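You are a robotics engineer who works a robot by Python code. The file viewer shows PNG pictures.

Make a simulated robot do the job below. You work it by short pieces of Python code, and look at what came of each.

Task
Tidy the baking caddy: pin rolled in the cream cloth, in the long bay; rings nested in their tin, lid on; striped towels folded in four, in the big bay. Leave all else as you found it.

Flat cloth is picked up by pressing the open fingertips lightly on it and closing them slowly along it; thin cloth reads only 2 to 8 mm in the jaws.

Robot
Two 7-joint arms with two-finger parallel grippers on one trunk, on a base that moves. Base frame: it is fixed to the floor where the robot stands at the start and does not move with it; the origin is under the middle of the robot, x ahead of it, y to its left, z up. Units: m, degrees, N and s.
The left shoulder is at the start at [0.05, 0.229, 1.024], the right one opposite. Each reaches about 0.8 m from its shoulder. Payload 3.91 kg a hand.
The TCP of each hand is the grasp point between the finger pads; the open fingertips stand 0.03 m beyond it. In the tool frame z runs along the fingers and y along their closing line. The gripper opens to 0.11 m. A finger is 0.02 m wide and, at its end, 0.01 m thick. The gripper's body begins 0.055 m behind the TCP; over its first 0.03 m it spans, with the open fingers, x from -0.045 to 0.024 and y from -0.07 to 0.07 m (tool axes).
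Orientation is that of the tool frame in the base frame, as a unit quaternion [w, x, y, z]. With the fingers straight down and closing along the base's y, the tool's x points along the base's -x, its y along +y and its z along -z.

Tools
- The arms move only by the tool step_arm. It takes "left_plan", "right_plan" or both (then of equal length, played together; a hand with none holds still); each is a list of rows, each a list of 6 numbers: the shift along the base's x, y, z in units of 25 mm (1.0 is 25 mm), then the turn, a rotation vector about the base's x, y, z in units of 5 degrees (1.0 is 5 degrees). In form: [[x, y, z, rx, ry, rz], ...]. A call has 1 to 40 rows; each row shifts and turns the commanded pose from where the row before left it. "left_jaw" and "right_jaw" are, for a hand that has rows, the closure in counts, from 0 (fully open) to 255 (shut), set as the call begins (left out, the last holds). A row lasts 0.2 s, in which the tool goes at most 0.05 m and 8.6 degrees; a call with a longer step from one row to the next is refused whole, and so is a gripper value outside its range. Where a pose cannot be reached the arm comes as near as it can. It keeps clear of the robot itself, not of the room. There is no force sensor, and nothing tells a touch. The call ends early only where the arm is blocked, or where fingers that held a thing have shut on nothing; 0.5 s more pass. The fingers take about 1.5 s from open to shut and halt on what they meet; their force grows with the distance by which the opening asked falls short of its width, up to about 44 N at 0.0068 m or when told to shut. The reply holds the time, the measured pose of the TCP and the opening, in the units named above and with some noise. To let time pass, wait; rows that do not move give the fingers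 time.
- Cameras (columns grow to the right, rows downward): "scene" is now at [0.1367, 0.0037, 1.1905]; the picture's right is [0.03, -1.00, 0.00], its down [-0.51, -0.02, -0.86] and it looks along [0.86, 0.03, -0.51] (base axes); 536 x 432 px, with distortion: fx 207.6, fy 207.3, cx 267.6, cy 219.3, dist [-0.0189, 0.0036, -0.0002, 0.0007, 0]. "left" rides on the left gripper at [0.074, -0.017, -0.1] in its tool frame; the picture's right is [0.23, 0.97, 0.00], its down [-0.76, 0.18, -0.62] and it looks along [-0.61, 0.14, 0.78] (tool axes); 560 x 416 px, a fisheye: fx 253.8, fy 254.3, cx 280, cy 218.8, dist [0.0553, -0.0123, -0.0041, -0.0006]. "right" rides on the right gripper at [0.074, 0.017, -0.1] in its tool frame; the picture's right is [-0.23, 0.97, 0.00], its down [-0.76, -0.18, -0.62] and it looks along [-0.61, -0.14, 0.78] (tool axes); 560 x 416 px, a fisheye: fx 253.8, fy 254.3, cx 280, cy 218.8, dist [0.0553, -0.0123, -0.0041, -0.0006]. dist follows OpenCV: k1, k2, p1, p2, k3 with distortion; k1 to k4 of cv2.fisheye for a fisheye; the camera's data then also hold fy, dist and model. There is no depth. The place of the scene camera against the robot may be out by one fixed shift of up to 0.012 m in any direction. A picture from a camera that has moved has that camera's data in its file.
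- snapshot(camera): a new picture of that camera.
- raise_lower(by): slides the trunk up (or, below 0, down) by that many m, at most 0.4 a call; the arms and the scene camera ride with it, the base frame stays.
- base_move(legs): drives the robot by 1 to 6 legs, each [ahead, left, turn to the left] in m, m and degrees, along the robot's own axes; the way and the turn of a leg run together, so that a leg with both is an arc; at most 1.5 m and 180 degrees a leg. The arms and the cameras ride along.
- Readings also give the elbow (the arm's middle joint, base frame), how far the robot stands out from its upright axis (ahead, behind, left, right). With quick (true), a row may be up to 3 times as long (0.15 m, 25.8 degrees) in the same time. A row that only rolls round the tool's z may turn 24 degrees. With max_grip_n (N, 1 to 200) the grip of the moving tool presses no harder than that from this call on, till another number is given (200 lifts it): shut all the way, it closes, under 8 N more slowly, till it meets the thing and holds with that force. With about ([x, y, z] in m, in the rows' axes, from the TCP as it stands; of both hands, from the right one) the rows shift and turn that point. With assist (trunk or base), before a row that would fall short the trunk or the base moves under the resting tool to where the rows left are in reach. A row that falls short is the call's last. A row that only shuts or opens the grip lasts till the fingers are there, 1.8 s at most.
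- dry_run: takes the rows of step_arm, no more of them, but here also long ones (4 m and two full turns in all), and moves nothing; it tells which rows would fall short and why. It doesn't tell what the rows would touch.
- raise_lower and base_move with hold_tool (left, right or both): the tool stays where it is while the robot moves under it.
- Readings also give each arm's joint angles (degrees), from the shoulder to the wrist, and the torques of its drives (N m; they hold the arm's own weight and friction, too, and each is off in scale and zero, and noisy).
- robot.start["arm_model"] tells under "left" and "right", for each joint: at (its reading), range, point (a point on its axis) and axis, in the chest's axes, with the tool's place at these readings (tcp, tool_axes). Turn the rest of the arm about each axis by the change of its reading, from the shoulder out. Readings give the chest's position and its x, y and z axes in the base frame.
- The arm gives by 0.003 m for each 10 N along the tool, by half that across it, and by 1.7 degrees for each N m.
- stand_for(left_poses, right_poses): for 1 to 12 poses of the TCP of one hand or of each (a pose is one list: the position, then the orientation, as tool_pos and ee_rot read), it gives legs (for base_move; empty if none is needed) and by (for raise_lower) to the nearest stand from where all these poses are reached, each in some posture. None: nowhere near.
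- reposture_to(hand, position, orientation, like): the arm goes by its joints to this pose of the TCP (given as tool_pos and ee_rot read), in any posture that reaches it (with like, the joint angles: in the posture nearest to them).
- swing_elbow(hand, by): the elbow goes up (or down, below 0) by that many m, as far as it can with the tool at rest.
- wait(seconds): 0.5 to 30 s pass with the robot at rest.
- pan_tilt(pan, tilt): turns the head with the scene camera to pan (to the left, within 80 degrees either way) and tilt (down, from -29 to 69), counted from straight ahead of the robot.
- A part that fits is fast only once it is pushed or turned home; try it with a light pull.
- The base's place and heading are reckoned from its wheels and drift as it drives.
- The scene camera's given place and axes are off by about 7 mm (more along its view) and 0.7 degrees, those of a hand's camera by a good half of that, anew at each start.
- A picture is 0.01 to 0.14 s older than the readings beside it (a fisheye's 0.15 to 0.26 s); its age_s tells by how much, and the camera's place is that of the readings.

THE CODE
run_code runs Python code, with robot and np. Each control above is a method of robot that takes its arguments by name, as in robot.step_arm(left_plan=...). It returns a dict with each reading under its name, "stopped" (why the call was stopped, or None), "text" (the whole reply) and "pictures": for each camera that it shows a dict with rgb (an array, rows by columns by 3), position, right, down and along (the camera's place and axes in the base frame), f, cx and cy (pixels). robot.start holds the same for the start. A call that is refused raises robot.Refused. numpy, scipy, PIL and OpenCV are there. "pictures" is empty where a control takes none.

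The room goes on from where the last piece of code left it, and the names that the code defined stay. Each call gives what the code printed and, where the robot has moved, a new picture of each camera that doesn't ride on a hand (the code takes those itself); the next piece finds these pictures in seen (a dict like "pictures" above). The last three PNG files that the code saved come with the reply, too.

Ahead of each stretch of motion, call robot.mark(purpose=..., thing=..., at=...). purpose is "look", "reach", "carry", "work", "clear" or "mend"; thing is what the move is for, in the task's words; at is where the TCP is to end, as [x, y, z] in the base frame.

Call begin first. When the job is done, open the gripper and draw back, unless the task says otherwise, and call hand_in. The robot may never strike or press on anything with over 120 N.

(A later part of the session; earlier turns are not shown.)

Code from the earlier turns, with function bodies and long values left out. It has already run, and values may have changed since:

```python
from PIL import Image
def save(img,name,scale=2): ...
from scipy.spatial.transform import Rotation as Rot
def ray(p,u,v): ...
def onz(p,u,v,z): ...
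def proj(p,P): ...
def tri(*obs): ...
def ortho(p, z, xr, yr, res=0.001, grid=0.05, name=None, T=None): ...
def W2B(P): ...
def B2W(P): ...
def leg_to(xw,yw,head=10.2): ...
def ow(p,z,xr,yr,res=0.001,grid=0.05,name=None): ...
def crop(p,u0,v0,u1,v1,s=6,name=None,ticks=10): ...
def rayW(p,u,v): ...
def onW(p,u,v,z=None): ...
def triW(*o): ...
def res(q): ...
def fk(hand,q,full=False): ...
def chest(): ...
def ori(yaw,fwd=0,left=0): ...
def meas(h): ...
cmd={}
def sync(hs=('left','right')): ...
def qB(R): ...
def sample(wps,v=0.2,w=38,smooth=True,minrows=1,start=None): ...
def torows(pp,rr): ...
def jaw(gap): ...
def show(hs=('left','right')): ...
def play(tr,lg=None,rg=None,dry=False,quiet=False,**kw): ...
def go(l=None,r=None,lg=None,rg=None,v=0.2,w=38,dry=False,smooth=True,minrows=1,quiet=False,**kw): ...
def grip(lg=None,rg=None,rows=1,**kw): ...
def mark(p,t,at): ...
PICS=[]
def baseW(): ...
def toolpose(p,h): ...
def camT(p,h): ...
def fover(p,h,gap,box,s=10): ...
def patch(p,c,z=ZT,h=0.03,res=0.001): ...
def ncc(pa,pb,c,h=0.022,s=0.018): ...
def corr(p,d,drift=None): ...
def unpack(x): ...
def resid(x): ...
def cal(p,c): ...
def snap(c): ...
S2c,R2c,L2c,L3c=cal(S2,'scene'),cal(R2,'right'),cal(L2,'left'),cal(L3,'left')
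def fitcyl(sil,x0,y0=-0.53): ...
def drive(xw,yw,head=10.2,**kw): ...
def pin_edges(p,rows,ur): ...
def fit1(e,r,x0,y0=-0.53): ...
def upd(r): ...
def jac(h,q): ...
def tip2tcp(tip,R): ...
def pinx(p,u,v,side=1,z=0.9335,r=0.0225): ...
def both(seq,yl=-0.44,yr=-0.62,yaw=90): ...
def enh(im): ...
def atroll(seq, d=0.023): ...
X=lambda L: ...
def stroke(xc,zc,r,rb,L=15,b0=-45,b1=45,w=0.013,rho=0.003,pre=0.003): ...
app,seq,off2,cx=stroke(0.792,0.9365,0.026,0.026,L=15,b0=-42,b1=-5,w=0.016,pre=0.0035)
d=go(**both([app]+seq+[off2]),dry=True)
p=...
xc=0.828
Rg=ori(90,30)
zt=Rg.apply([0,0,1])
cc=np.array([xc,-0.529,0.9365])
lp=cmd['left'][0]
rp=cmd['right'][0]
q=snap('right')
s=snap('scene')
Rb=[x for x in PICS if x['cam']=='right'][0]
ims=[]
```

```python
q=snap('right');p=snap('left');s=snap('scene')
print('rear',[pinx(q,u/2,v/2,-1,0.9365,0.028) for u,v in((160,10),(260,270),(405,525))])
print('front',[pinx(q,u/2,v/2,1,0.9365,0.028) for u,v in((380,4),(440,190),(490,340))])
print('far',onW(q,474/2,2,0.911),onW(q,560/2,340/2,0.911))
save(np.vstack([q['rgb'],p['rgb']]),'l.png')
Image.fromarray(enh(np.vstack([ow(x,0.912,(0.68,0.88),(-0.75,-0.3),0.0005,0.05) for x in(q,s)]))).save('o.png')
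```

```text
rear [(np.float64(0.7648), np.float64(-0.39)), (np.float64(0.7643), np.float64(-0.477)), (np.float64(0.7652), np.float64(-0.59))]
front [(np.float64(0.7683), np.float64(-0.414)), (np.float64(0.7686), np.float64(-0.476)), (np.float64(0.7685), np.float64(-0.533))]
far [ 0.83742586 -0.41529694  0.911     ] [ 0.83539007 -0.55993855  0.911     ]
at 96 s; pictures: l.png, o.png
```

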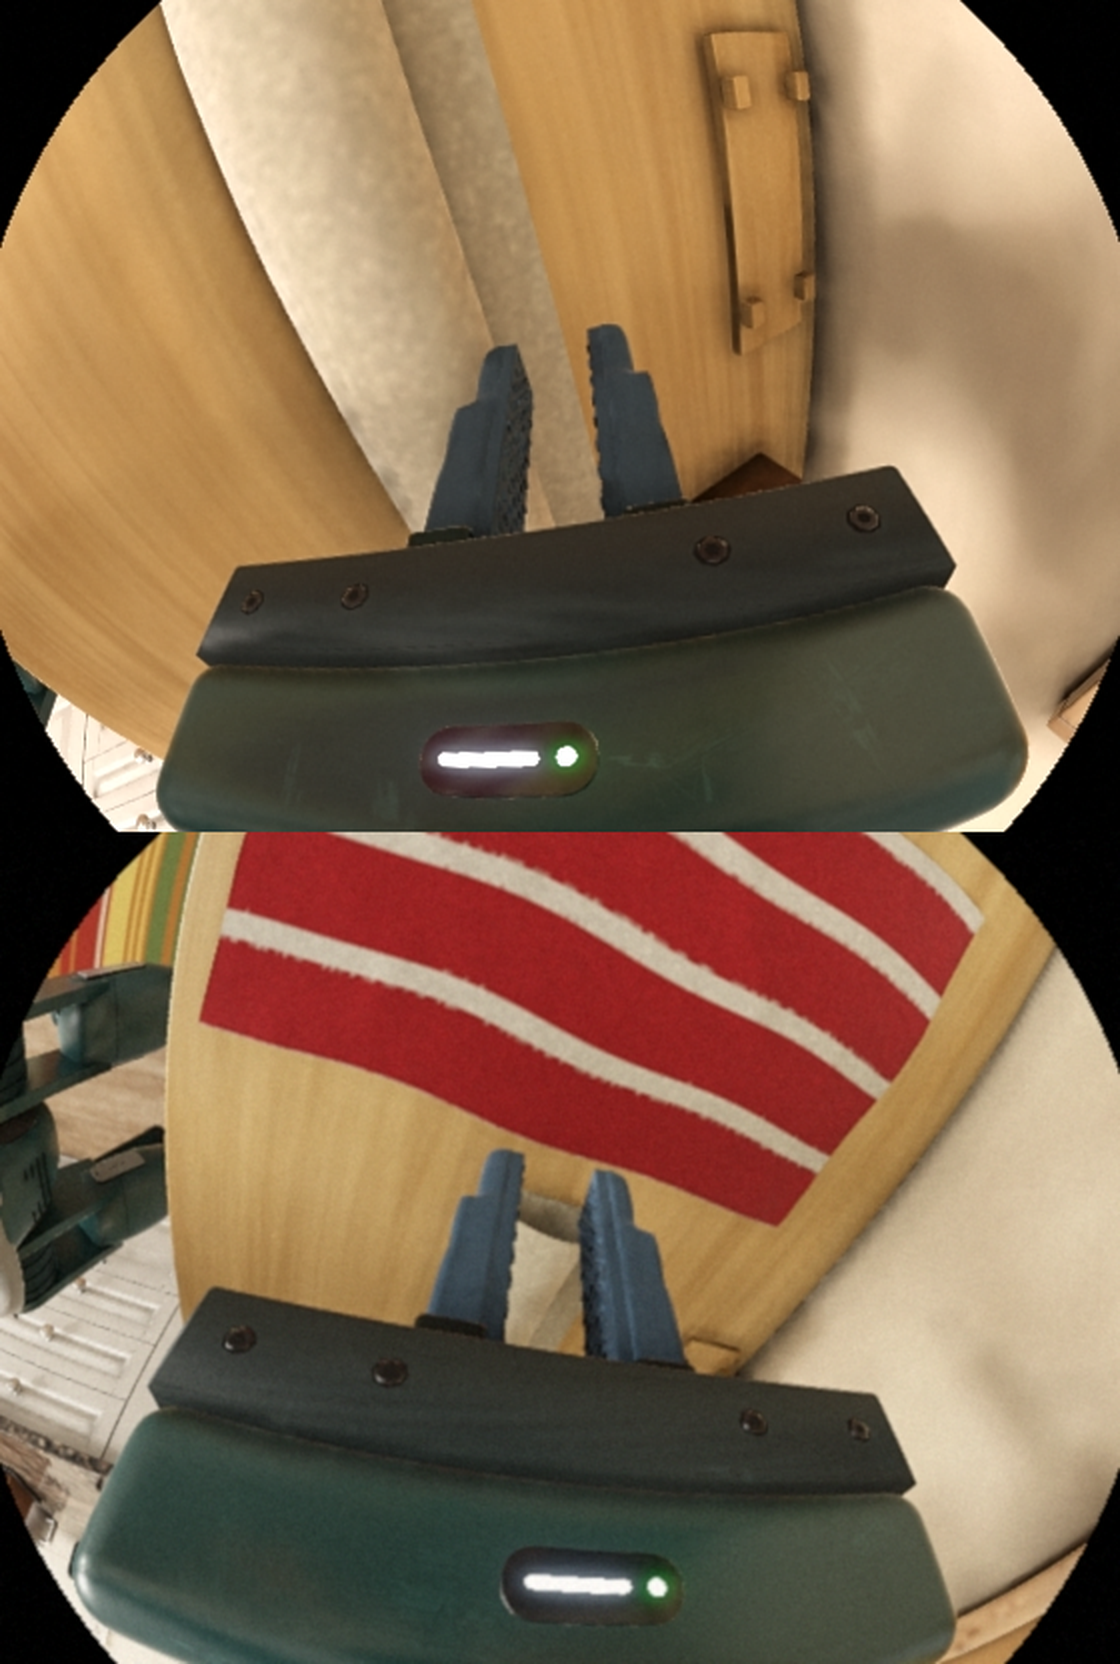

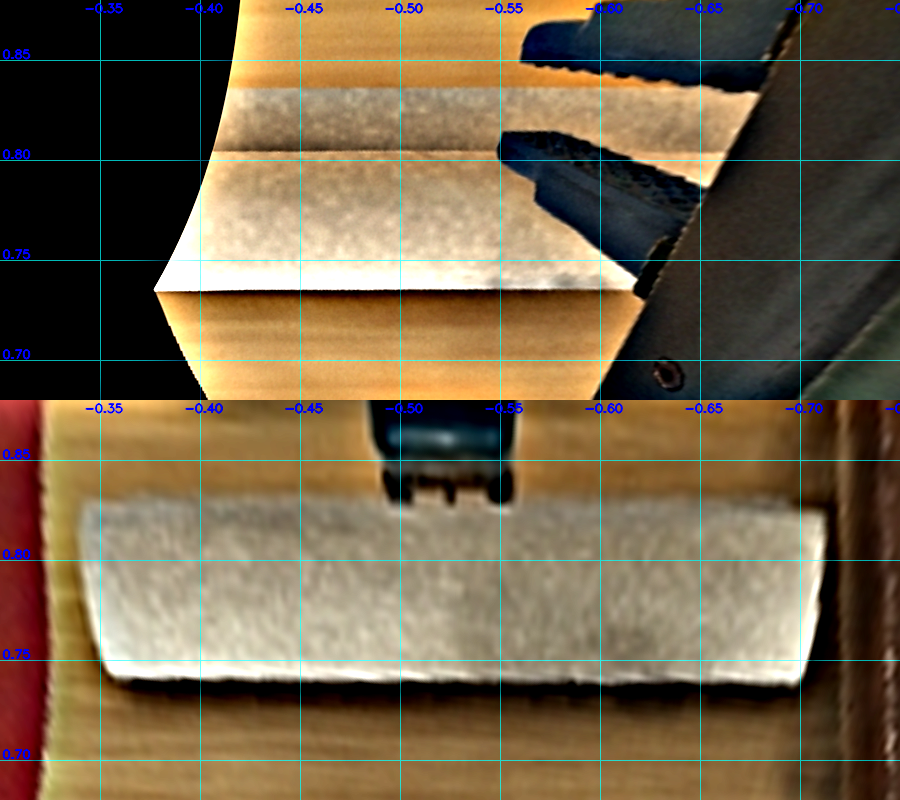

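```python
def both2(seq,yl=-0.412,yr=-0.533,side=-28):
    l=[];r=[]
    for x,z,f in seq:
        Rl=ori(90,f,side);Rr=ori(90,f);o=0.01*np.sin(np.radians(abs(side)));a=np.radians(f)
        l.append((tip2tcp([x-o*np.sin(a),yl-0.009,z+0.001+o*np.cos(a)],Rl),Rl));r.append((tip2tcp([x,yr,z],Rr),Rr))
    return dict(l=l,r=r)
app,seq,off2,cx=stroke(0.7665,0.934,0.0245,0.0252,L=18,b0=-52,b1=22,w=0.017,pre=0.004)
print(np.round(app,4),np.round(seq,4),cx)
mark('mend','pin in the cream cloth',[seq[-1][0],-0.533,seq[-1][1]+0.03])
pre=both2([(0.735,0.99,22)])
d=go(**both2([(0.735,0.99,22),app]+seq),dry=True)
if 'every row' in d['text']:
    go(**both2([(0.735,0.99,22),(app[0]-0.004,app[1]+0.008,18)]),lg=0.022,rg=0.022,v=0.15)
    q=snap('right');p=snap('left');save(np.vstack([p['rgb'],q['rgb']]),'l.png')
    Image.fromarray(enh(np.vstack([ow(x,0.912,(0.68,0.88),(-0.75,-0.3),0.0005,0.05) for x in(p,q)]))).save('o.png')
```

```text
[ 0.723   0.9563 18.    ] [[ 0.7313  0.9392 18.    ]
 [ 0.7403  0.943  18.    ]
 [ 0.75    0.946  18.    ]
 [ 0.7602  0.9481 18.    ]
 [ 0.8275  0.9586 18.    ]
 [ 0.8336  0.9594 18.    ]
 [ 0.8399  0.9598 18.    ]
 [ 0.8461  0.9599 18.    ]
 [ 0.8524  0.9596 18.    ]
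 [ 0.8585  0.959  18.    ]
 [ 0.8646  0.958  18.    ]] 0.8380036631431727
12 rows; every row is in reach
left pos [ 0.71   -0.4069  0.9951] err mm [0.6 0.1 0.1] rot err 0.2 gap 0.0224 q [102.5, 51.9, -118.6, 114.4, 89.0, -36.9, -33.7] tq [11.74, -1.12, 5.99, 0.2, 0.14, 0.34, -0.04] elb [ 0.5  -0.08  1.26]
right pos [ 0.7102 -0.5328  0.9928] err mm [ 0.4  0.2 -0. ] rot err 0.3 gap 0.0226 q [108.7, 7.1, -120.0, 99.0, -94.7, 60.4, 3.0] tq [13.42, 0.41, 4.76, -1.8, -0.26, -0.11, 0.1] elb [ 0.6  -0.79  1.31]
at 98 s; pictures: scene, l.png, o.png
```

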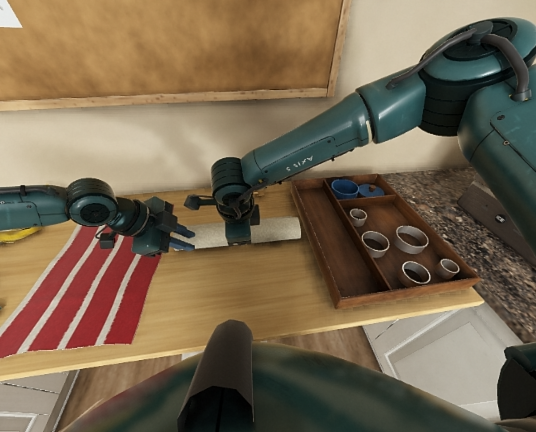

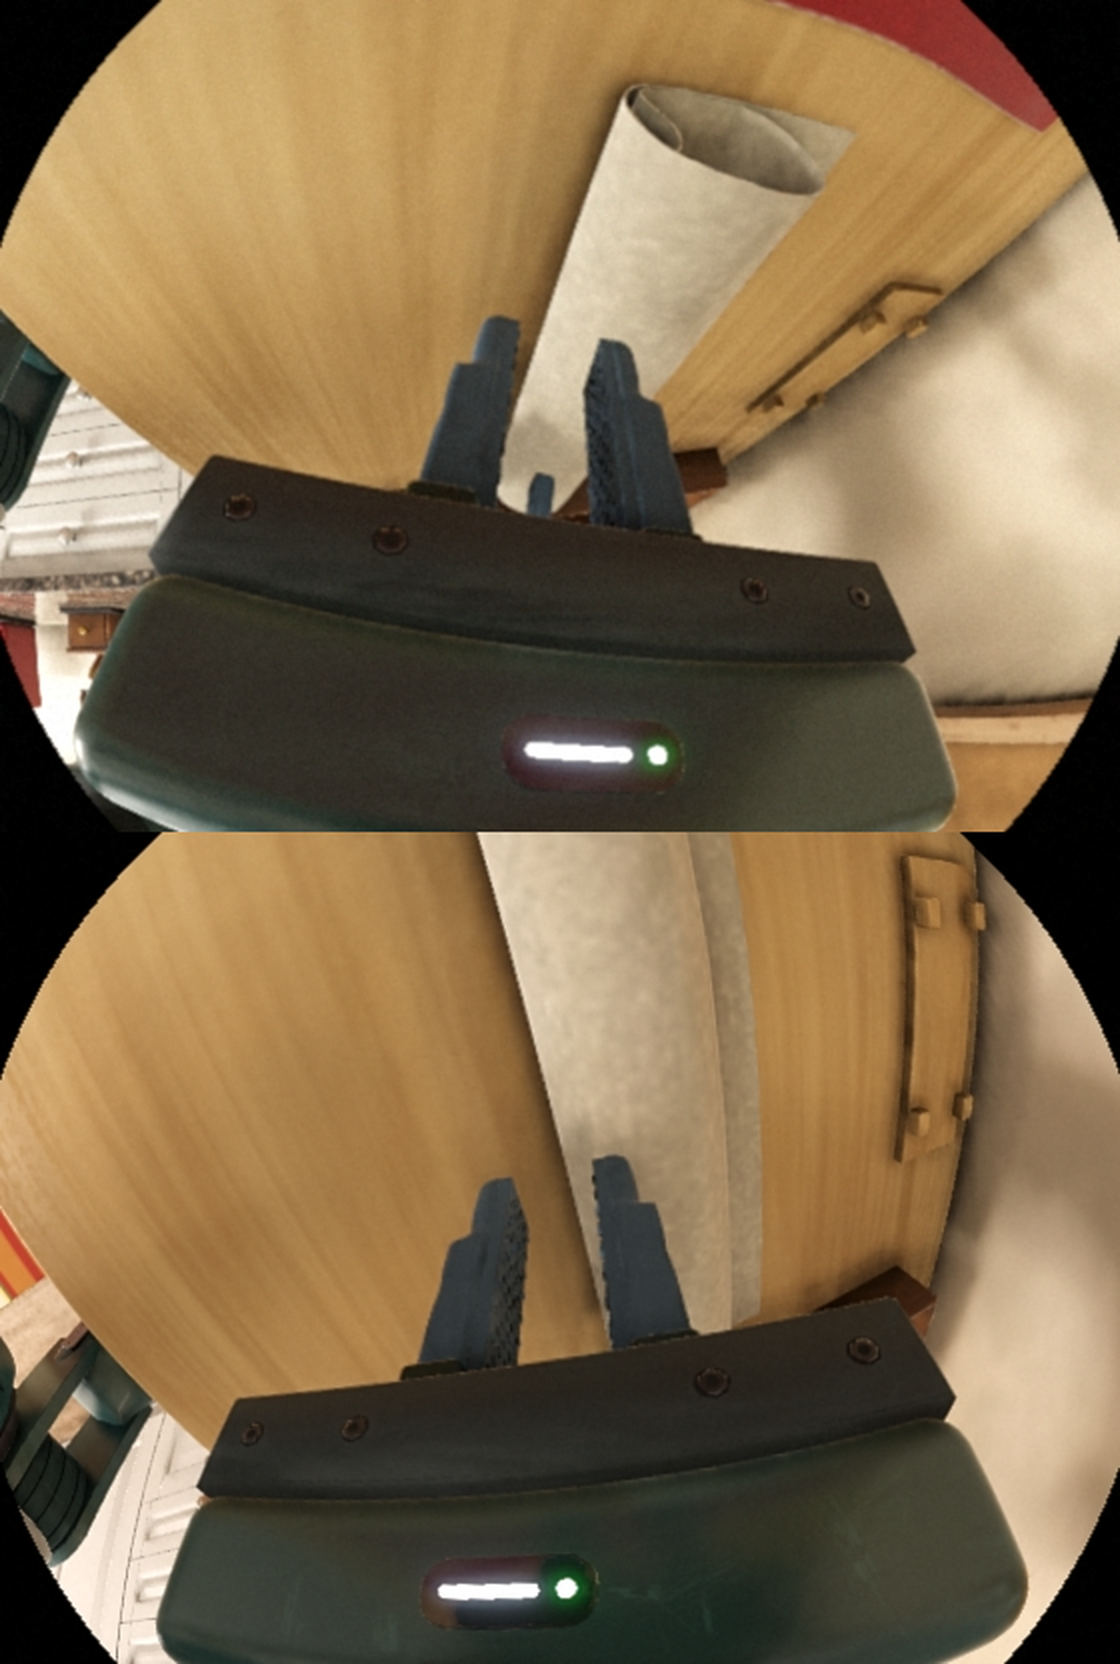

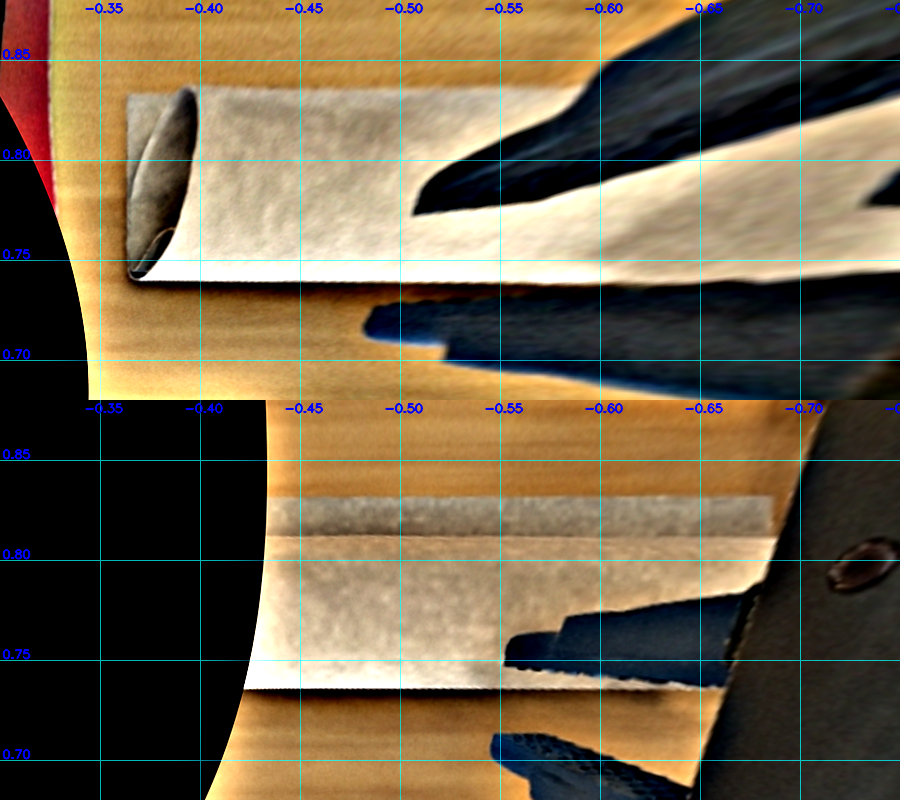

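```python
mark('work','pin in the cream cloth',[seq[-1][0],-0.533,seq[-1][1]+0.03])
go(**both2([app]+seq[:-1]),v=0.045)
q=snap('right');p=snap('left');s=snap('scene');save(np.vstack([p['rgb'],q['rgb']]),'l.png')
Image.fromarray(enh(np.vstack([ow(x,0.912,(0.72,0.92),(-0.75,-0.3),0.0005,0.05) for x in(p,q,s)]))).save('o.png')
```

```text
left pos [ 0.8486 -0.4077  0.9945] err mm [-0.3 -0.8  4.9] rot err 0.5 gap 0.022 q [93.2, 36.2, -108.4, 77.2, 112.6, -44.1, -63.4] tq [11.99, 0.37, 2.84, 0.01, -0.19, -0.25, -0.08] elb [ 0.56 -0.15  1.23]
right pos [ 0.8494 -0.5333  0.9921] err mm [ 0.1 -0.3  4.6] rot err 0.1 gap 0.0216 q [98.2, 0.3, -116.1, 60.1, -85.6, 62.6, -29.1] tq [12.06, -0.92, 2.17, -0.44, 0.25, -0.17, 0.06] elb [ 0.61 -0.76  1.26]
at 103 s; pictures: scene, l.png, o.png
```

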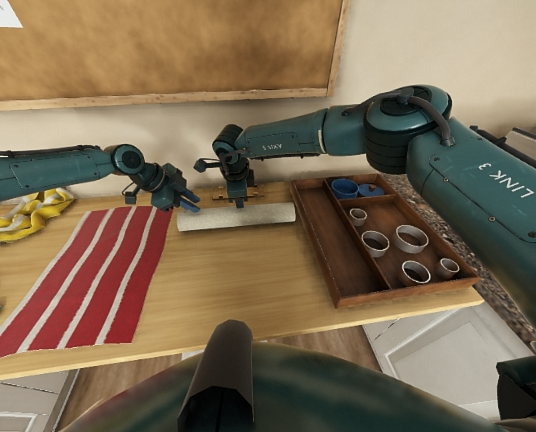

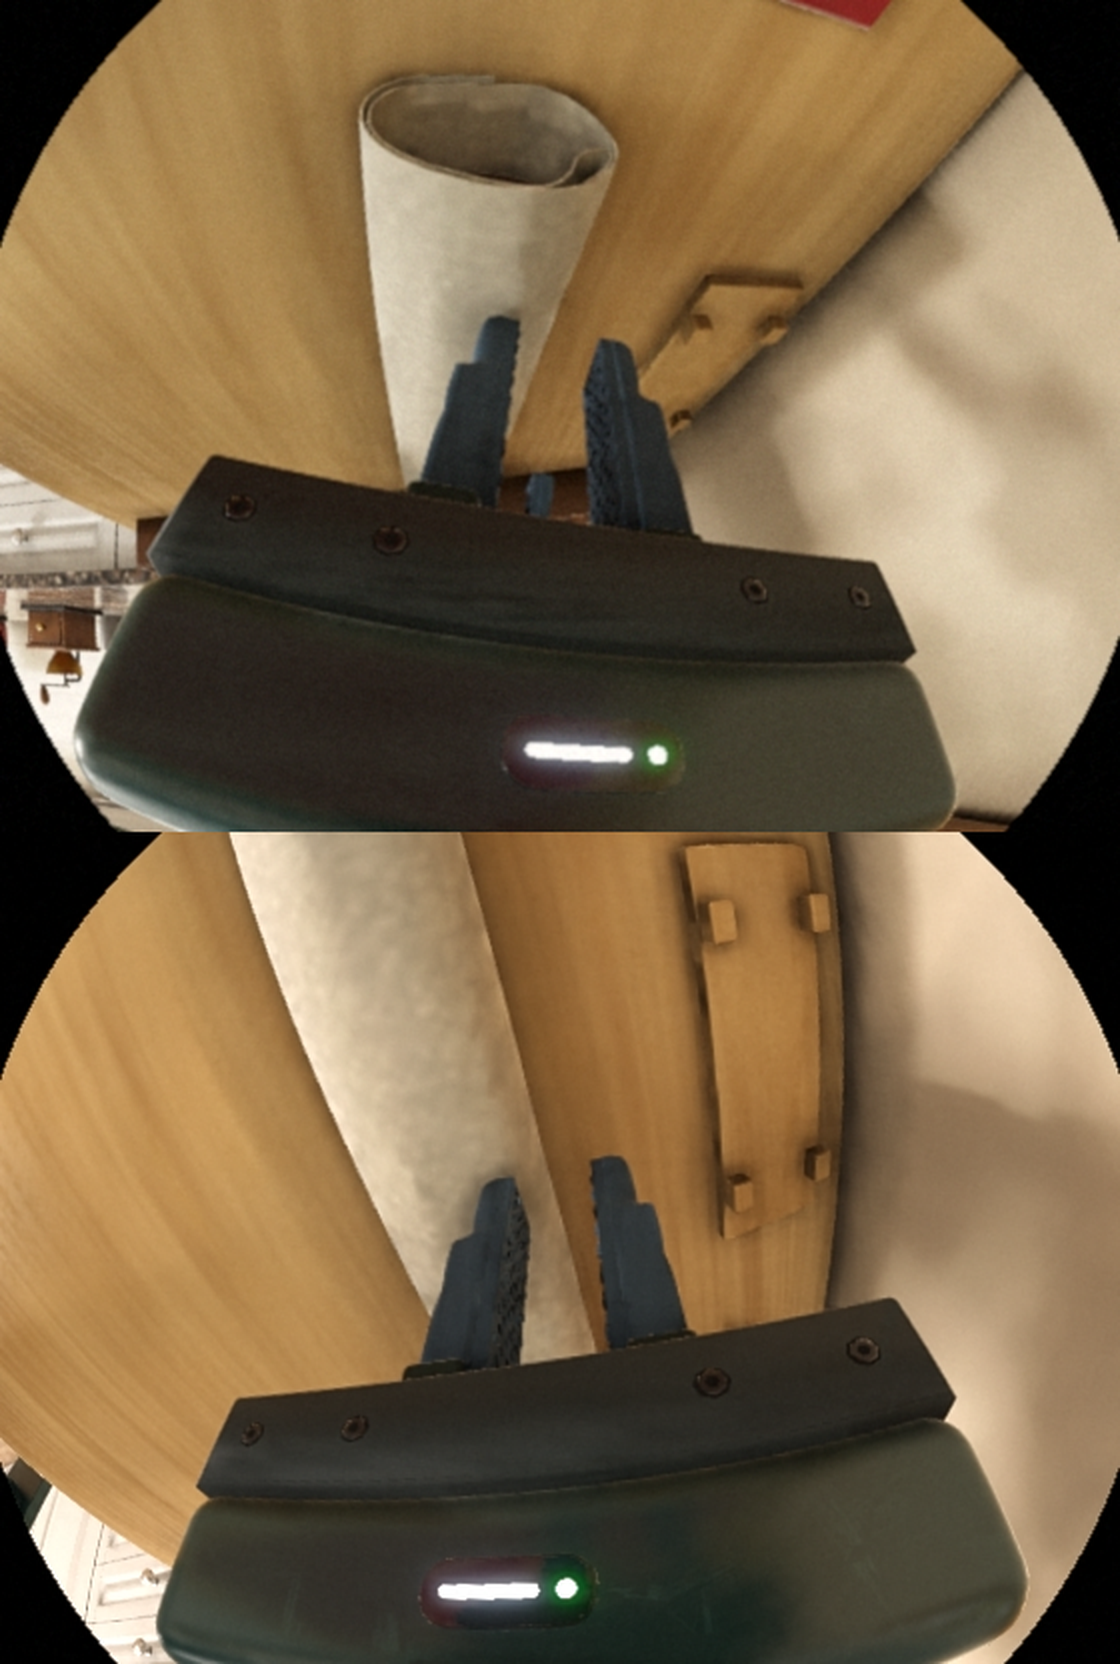

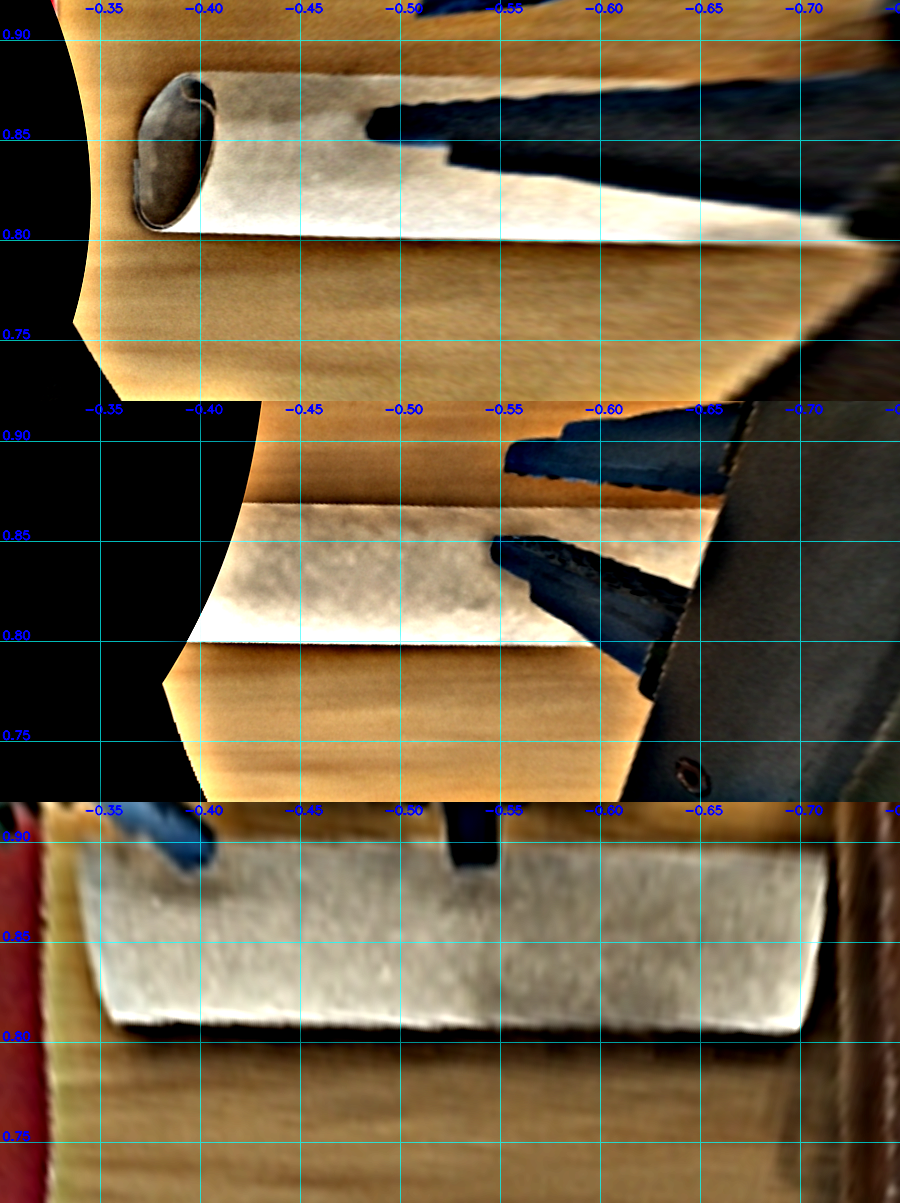

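```python
print('c',[pinx(q,u/2,(v-832)/2,-1,0.9365,0.028) for u,v in((230,836),(330,1100),(425,1305))],[pinx(q,u/2,(v-832)/2,1,0.9365,0.028) for u,v in((460,836),(525,1100),(592,1345))])
Rg=ori(90,25);zt=Rg.apply([0,0,1]);cc=np.array([0.8335,-0.531,0.9345])
mark('reach','pin in the cream cloth',cc-0.0225*zt)
rp=cmd['right'][0]
go(r=[(rp+[-0.002,0,0.014],None)],v=0.06,smooth=False,quiet=True)
go(r=[(cc-0.066*zt,Rg)],rg=0.07,v=0.06,minrows=3,quiet=True)
go(r=[(cc-0.0225*zt,Rg)],v=0.06)
q=snap('right');p=snap('left');save(np.vstack([p['rgb'],q['rgb']]),'l.png')
```

```text
c [(np.float64(0.8332), np.float64(-0.404)), (np.float64(0.8331), np.float64(-0.489)), (np.float64(0.8317), np.float64(-0.572))] [(np.float64(0.8359), np.float64(-0.427)), (np.float64(0.8331), np.float64(-0.511)), (np.float64(0.8325), np.float64(-0.627))]
right pos [ 0.8235 -0.5315  0.9555] err mm [-0.5 -0.5  0.6] rot err 0.3 gap 0.0694 q [99.1, 1.5, -123.1, 73.1, -97.2, 53.9, -11.6] tq [14.45, -0.53, 3.57, -2.07, -0.29, -0.19, 0.13] elb [ 0.61 -0.76  1.26]
at 108 s; pictures: scene, l.png
```

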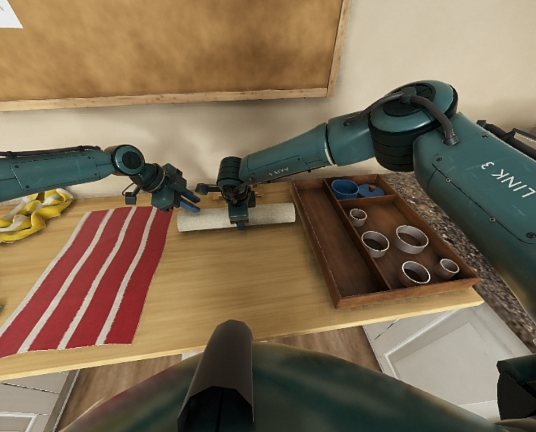

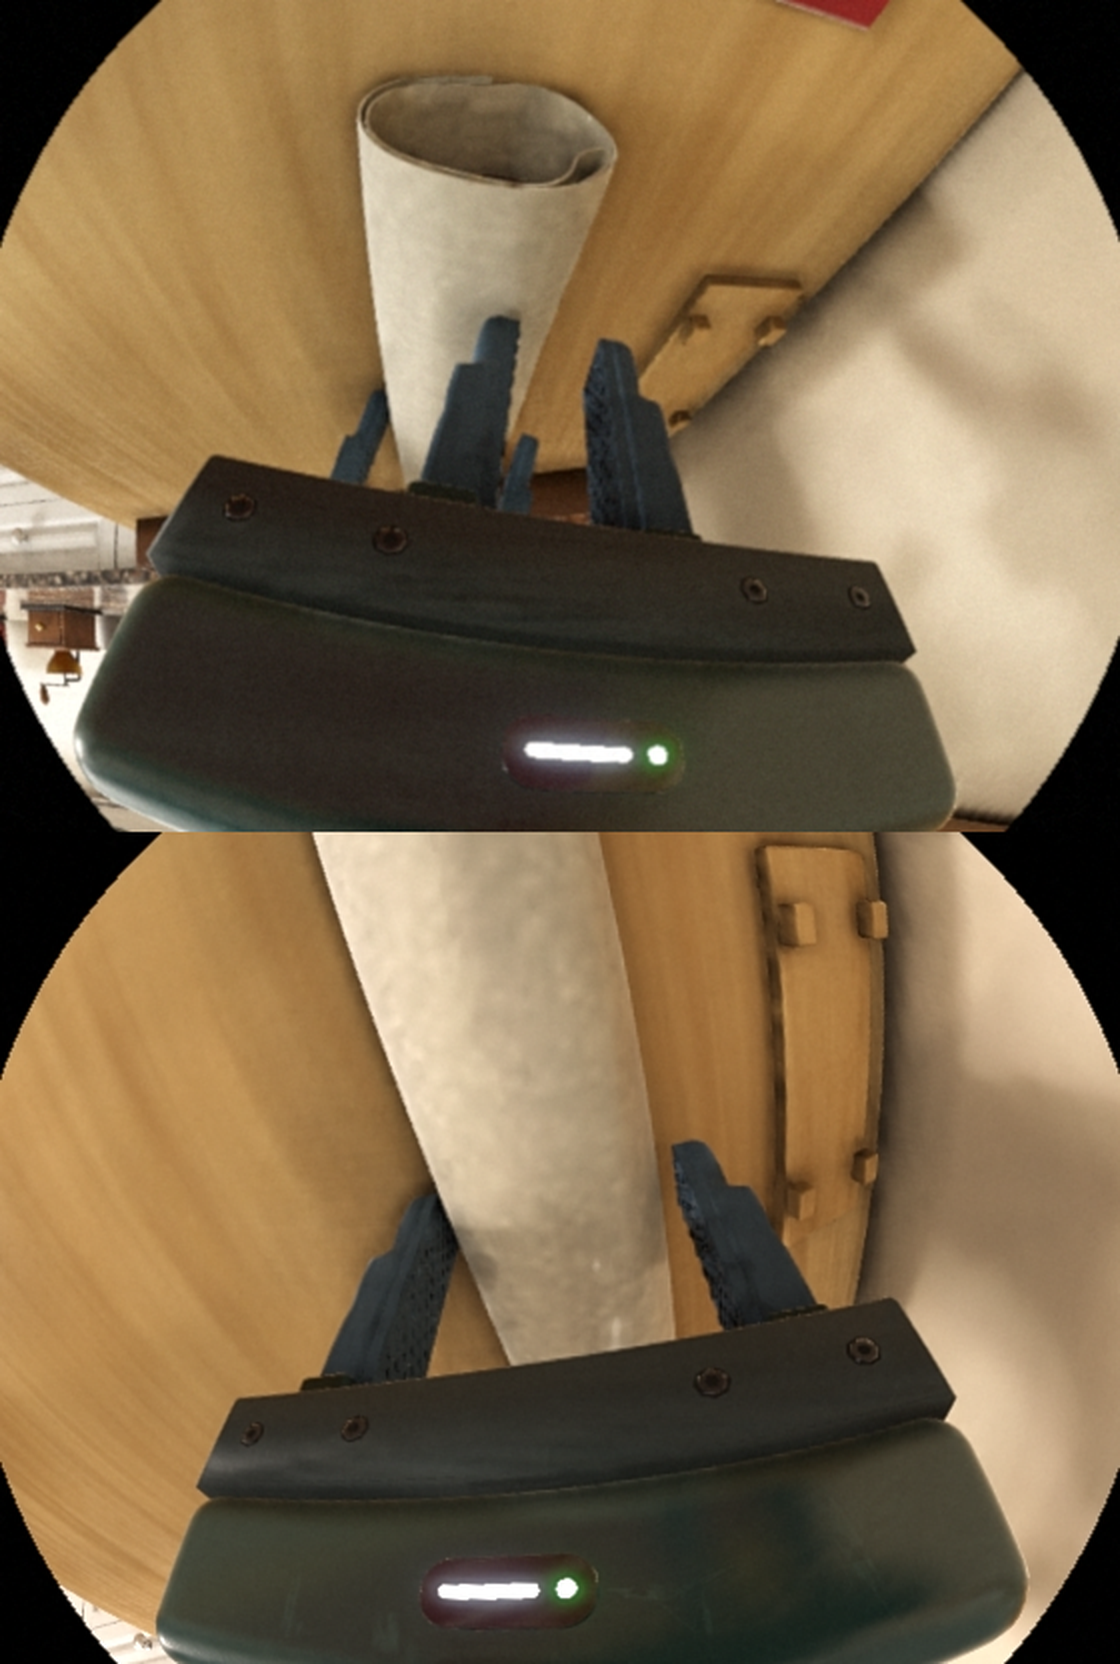

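```python
grip(rg=0,max_grip_n=40)
mark('carry','pin in the cream cloth',[0.757,-0.797,0.963])
def rz(a): return Rot.from_rotvec([0,0,np.radians(a)])
def atc(c,R,d=0.0225): return (np.array(c,float)-d*R.apply([0,0,1]),R)
lp=cmd['left'][0]
wl=[(lp+[-0.005,0.02,0.035],None),([0.78,-0.33,1.08],ori(100,10,-15)),([0.68,-0.30,1.11],ori(120,5)),([0.62,-0.30,1.12],ori(135,0)),([0.60,-0.30,1.12],ori(140,0))]
wr=[(cmd['right'][0],None),atc([0.81,-0.54,1.0],Rg),atc([0.77,-0.62,1.025],rz(30)*Rg),atc([0.757,-0.72,1.025],rz(70)*Rg),atc([0.757,-0.775,1.015],rz(90)*Rg)]
d=go(l=wl,r=wr,dry=True,v=0.14,w=32)
if 'every row' in d['text']:
    go(l=wl,r=wr,v=0.14,w=32)
    q=snap('right');p=snap('left');s=snap('scene');save(np.vstack([p['rgb'],q['rgb']]),'l.png')
    Image.fromarray(np.hstack([ow(x,0.947,(0.5,1.02),(-1.1,-0.65),0.0007,0.05) for x in(q,s)])).save('o.png')
```

```text
right pos [ 0.8243 -0.5309  0.9541] err mm [ 0.3  0.1 -0.8] rot err 0.4 gap 0.048 q [99.0, 1.5, -123.3, 73.1, -97.7, 53.6, -10.7] tq [14.43, 0.1, 3.46, -1.41, 0.0, -0.04, -0.03] elb [ 0.61 -0.76  1.26]
22 rows; every row is in reach
left pos [ 0.6003 -0.3003  1.1195] err mm [ 0.3 -0.3 -0.5] rot err 0.3 gap 0.0224 q [133.5, 60.7, -121.6, 126.4, 110.5, -84.4, 18.7] tq [8.54, -5.01, 4.53, -1.4, 0.06, -0.06, -0.01] elb [ 0.43 -0.05  1.33]
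right pos [ 0.7569 -0.784   1.0344] err mm [-0.1  0.5 -1. ] rot err 0.2 gap 0.048 q [100.7, 53.6, -108.5, 88.5, -60.8, 67.4, -152.9] tq [14.52, -1.13, 6.99, -0.82, 0.6, -0.4, 0.08] elb [ 0.5  -1.01  1.25]
at 115 s; pictures: scene, l.png, o.png
```

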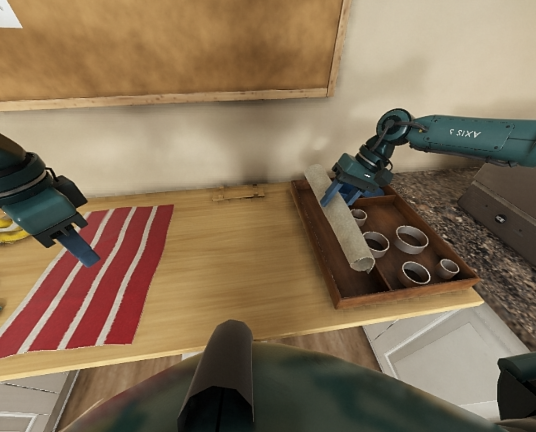

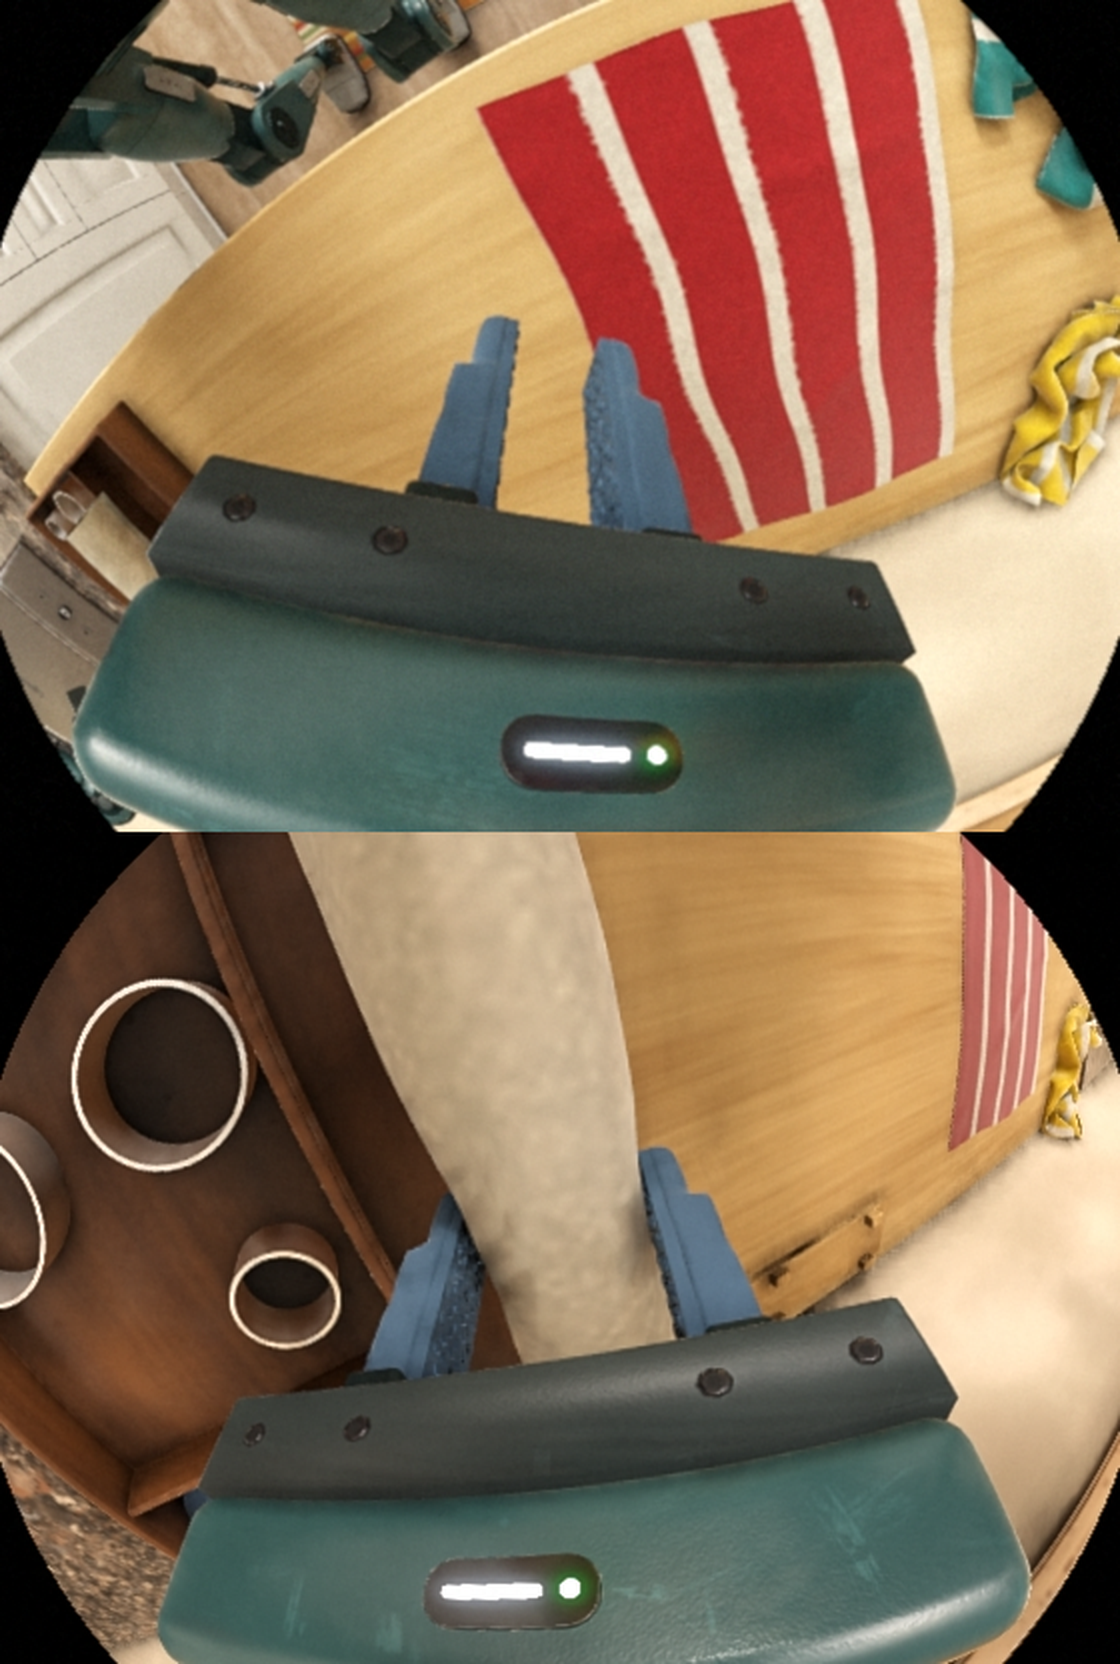

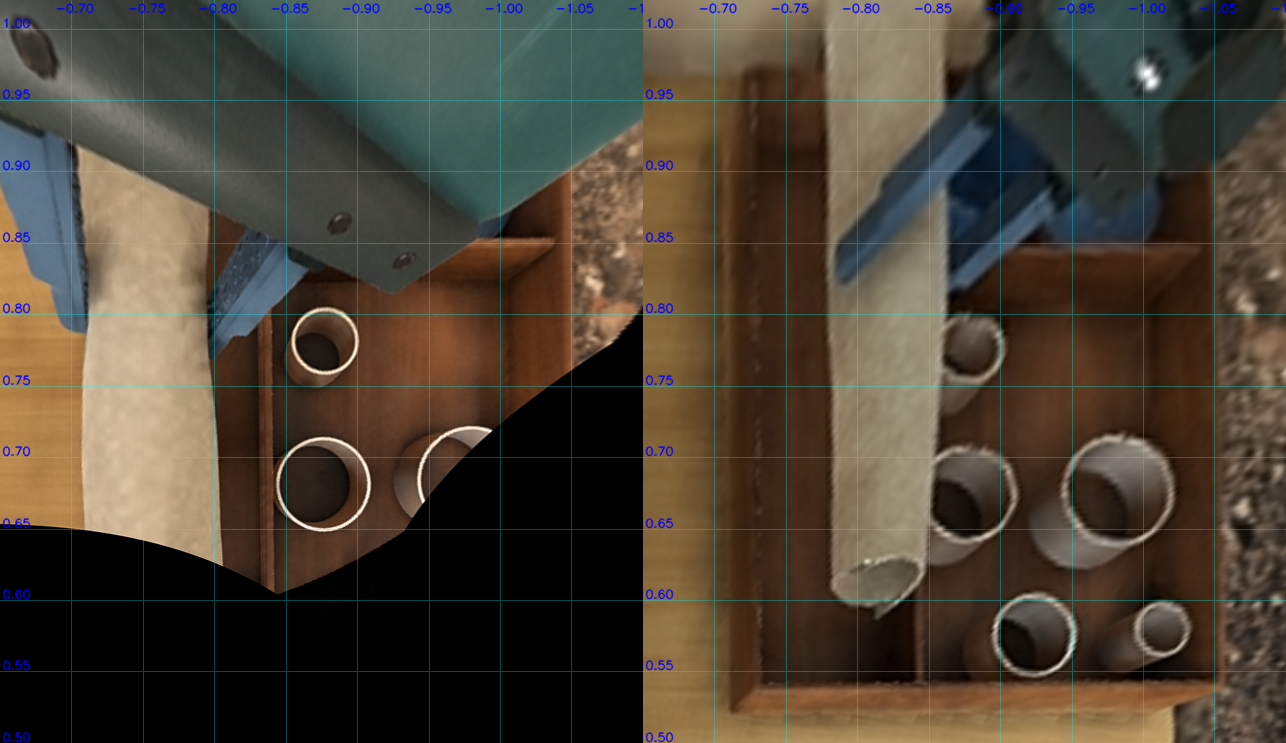

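```python
crop(s,335,240,395,290,14,'b.png')
RB=lambda L: rz(90)*ori(90,L)
wr=[atc([0.757,-0.768,0.972],RB(25)),atc([0.757,-0.778,0.955],RB(18)),atc([0.757,-0.789,0.946],RB(7)),atc([0.757,-0.793,0.9405],RB(-2))]
d=go(r=wr,dry=True,v=0.06,w=20)
if 'every row' in d['text']:
    go(r=wr,v=0.06,w=20)
    q=snap('right');s=snap('scene');save(q['rgb'],'l.png');crop(s,310,230,400,305,12,'c.png')
```

```text
13 rows; every row is in reach
right pos [ 0.7567 -0.792   0.9623] err mm [-0.3  0.2 -0.7] rot err 0.3 gap 0.048 q [103.1, 41.0, -122.2, 89.7, -80.6, 68.0, -135.6] tq [14.59, -1.85, 5.64, -1.69, 0.07, -0.06, -0.03] elb [ 0.54 -0.96  1.27]
at 118 s; pictures: scene, b.png, l.png, c.png
```

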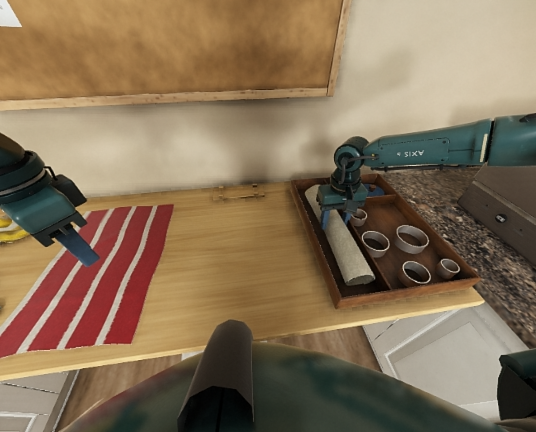

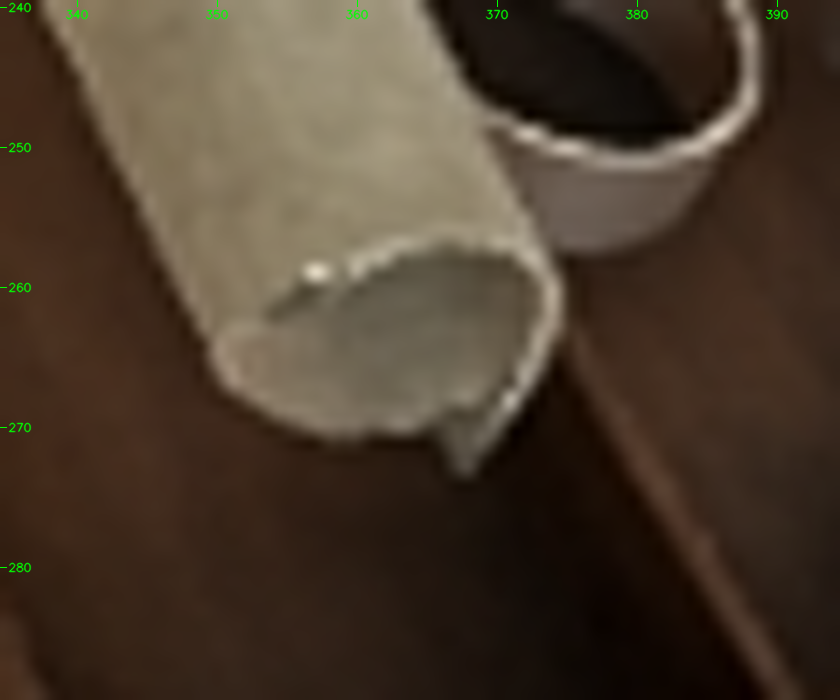

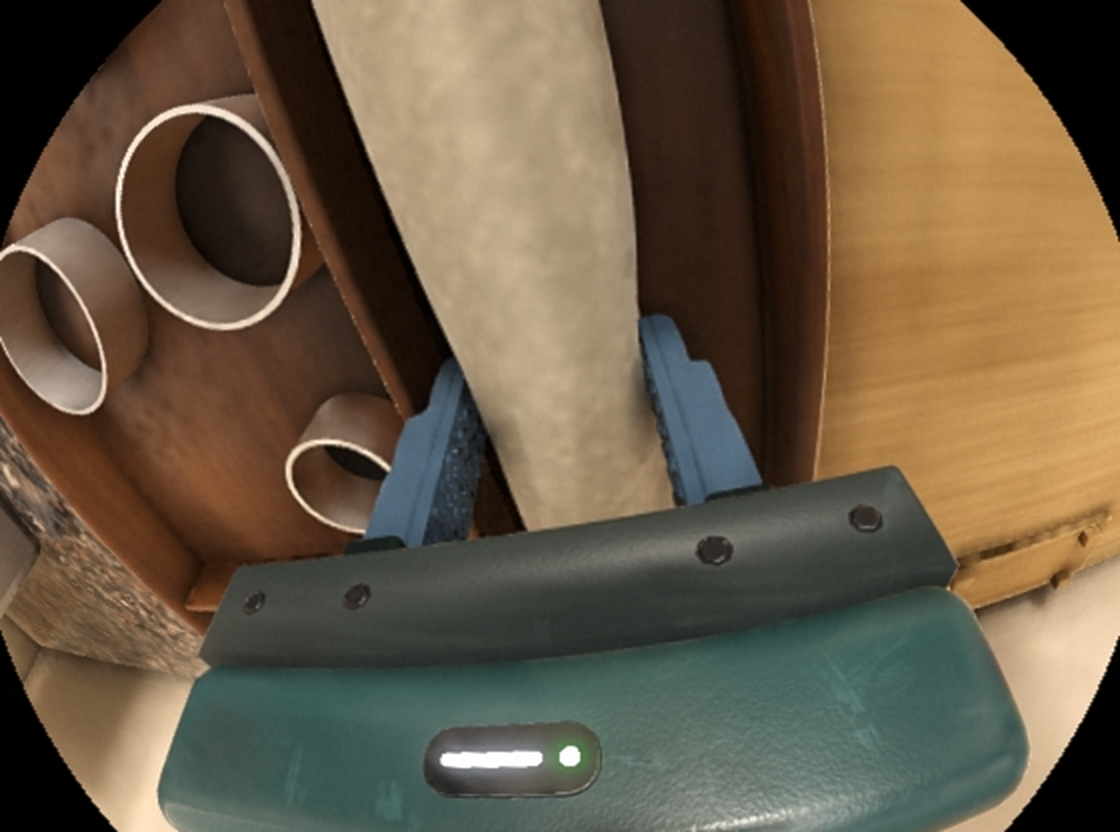

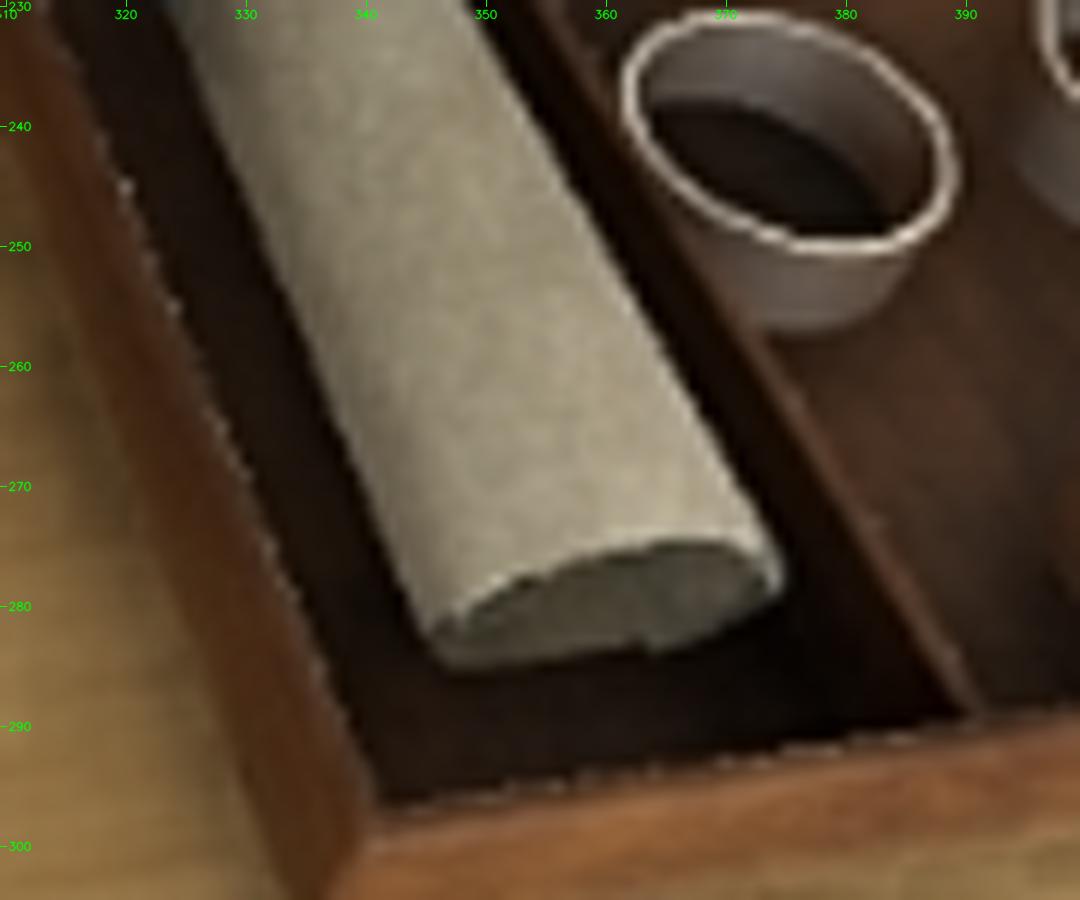

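```python
go(r=[atc([0.757,-0.7925,0.938],RB(-2))],v=0.02,smooth=False)
mark('clear','pin in the cream cloth',[0.757,-0.7925,1.03])
grip(rg=0.062)
go(r=[(cmd['right'][0]+[0,0,0.05],None),([0.76,-0.83,1.06],ori(178))],v=[0.07,0.15])
q=snap('right');s=snap('scene');save(q['rgb'],'l.png');crop(s,285,170,485,310,6,'c.png');
```

```text
right pos [ 0.7567 -0.7919  0.9619] err mm [-0.3 -0.2  1.4] rot err 0.3 gap 0.048 q [102.9, 41.0, -122.2, 89.6, -80.7, 67.9, -135.7] tq [12.82, -1.92, 4.39, -1.51, -0.05, -0.23, -0.03] elb [ 0.54 -0.96  1.27]
right pos [ 0.757  -0.7916  0.9599] err mm [-0.   0.2 -0.6] rot err 0.2 gap 0.062 q [102.8, 40.6, -122.4, 89.4, -81.0, 68.0, -135.4] tq [14.43, -1.23, 4.84, -1.16, 0.01, -0.13, 0.07] elb [ 0.54 -0.96  1.27]
right pos [ 0.7591 -0.8297  1.0596] err mm [-0.9  0.3 -0.4] rot err 0.1 gap 0.062 q [113.3, 47.4, -119.3, 89.2, -74.0, 78.8, -141.9] tq [13.77, -2.91, 5.15, -0.79, 0.04, -0.05, 0.04] elb [ 0.51 -0.99  1.3 ]
at 122 s; pictures: scene, l.png, c.png
```

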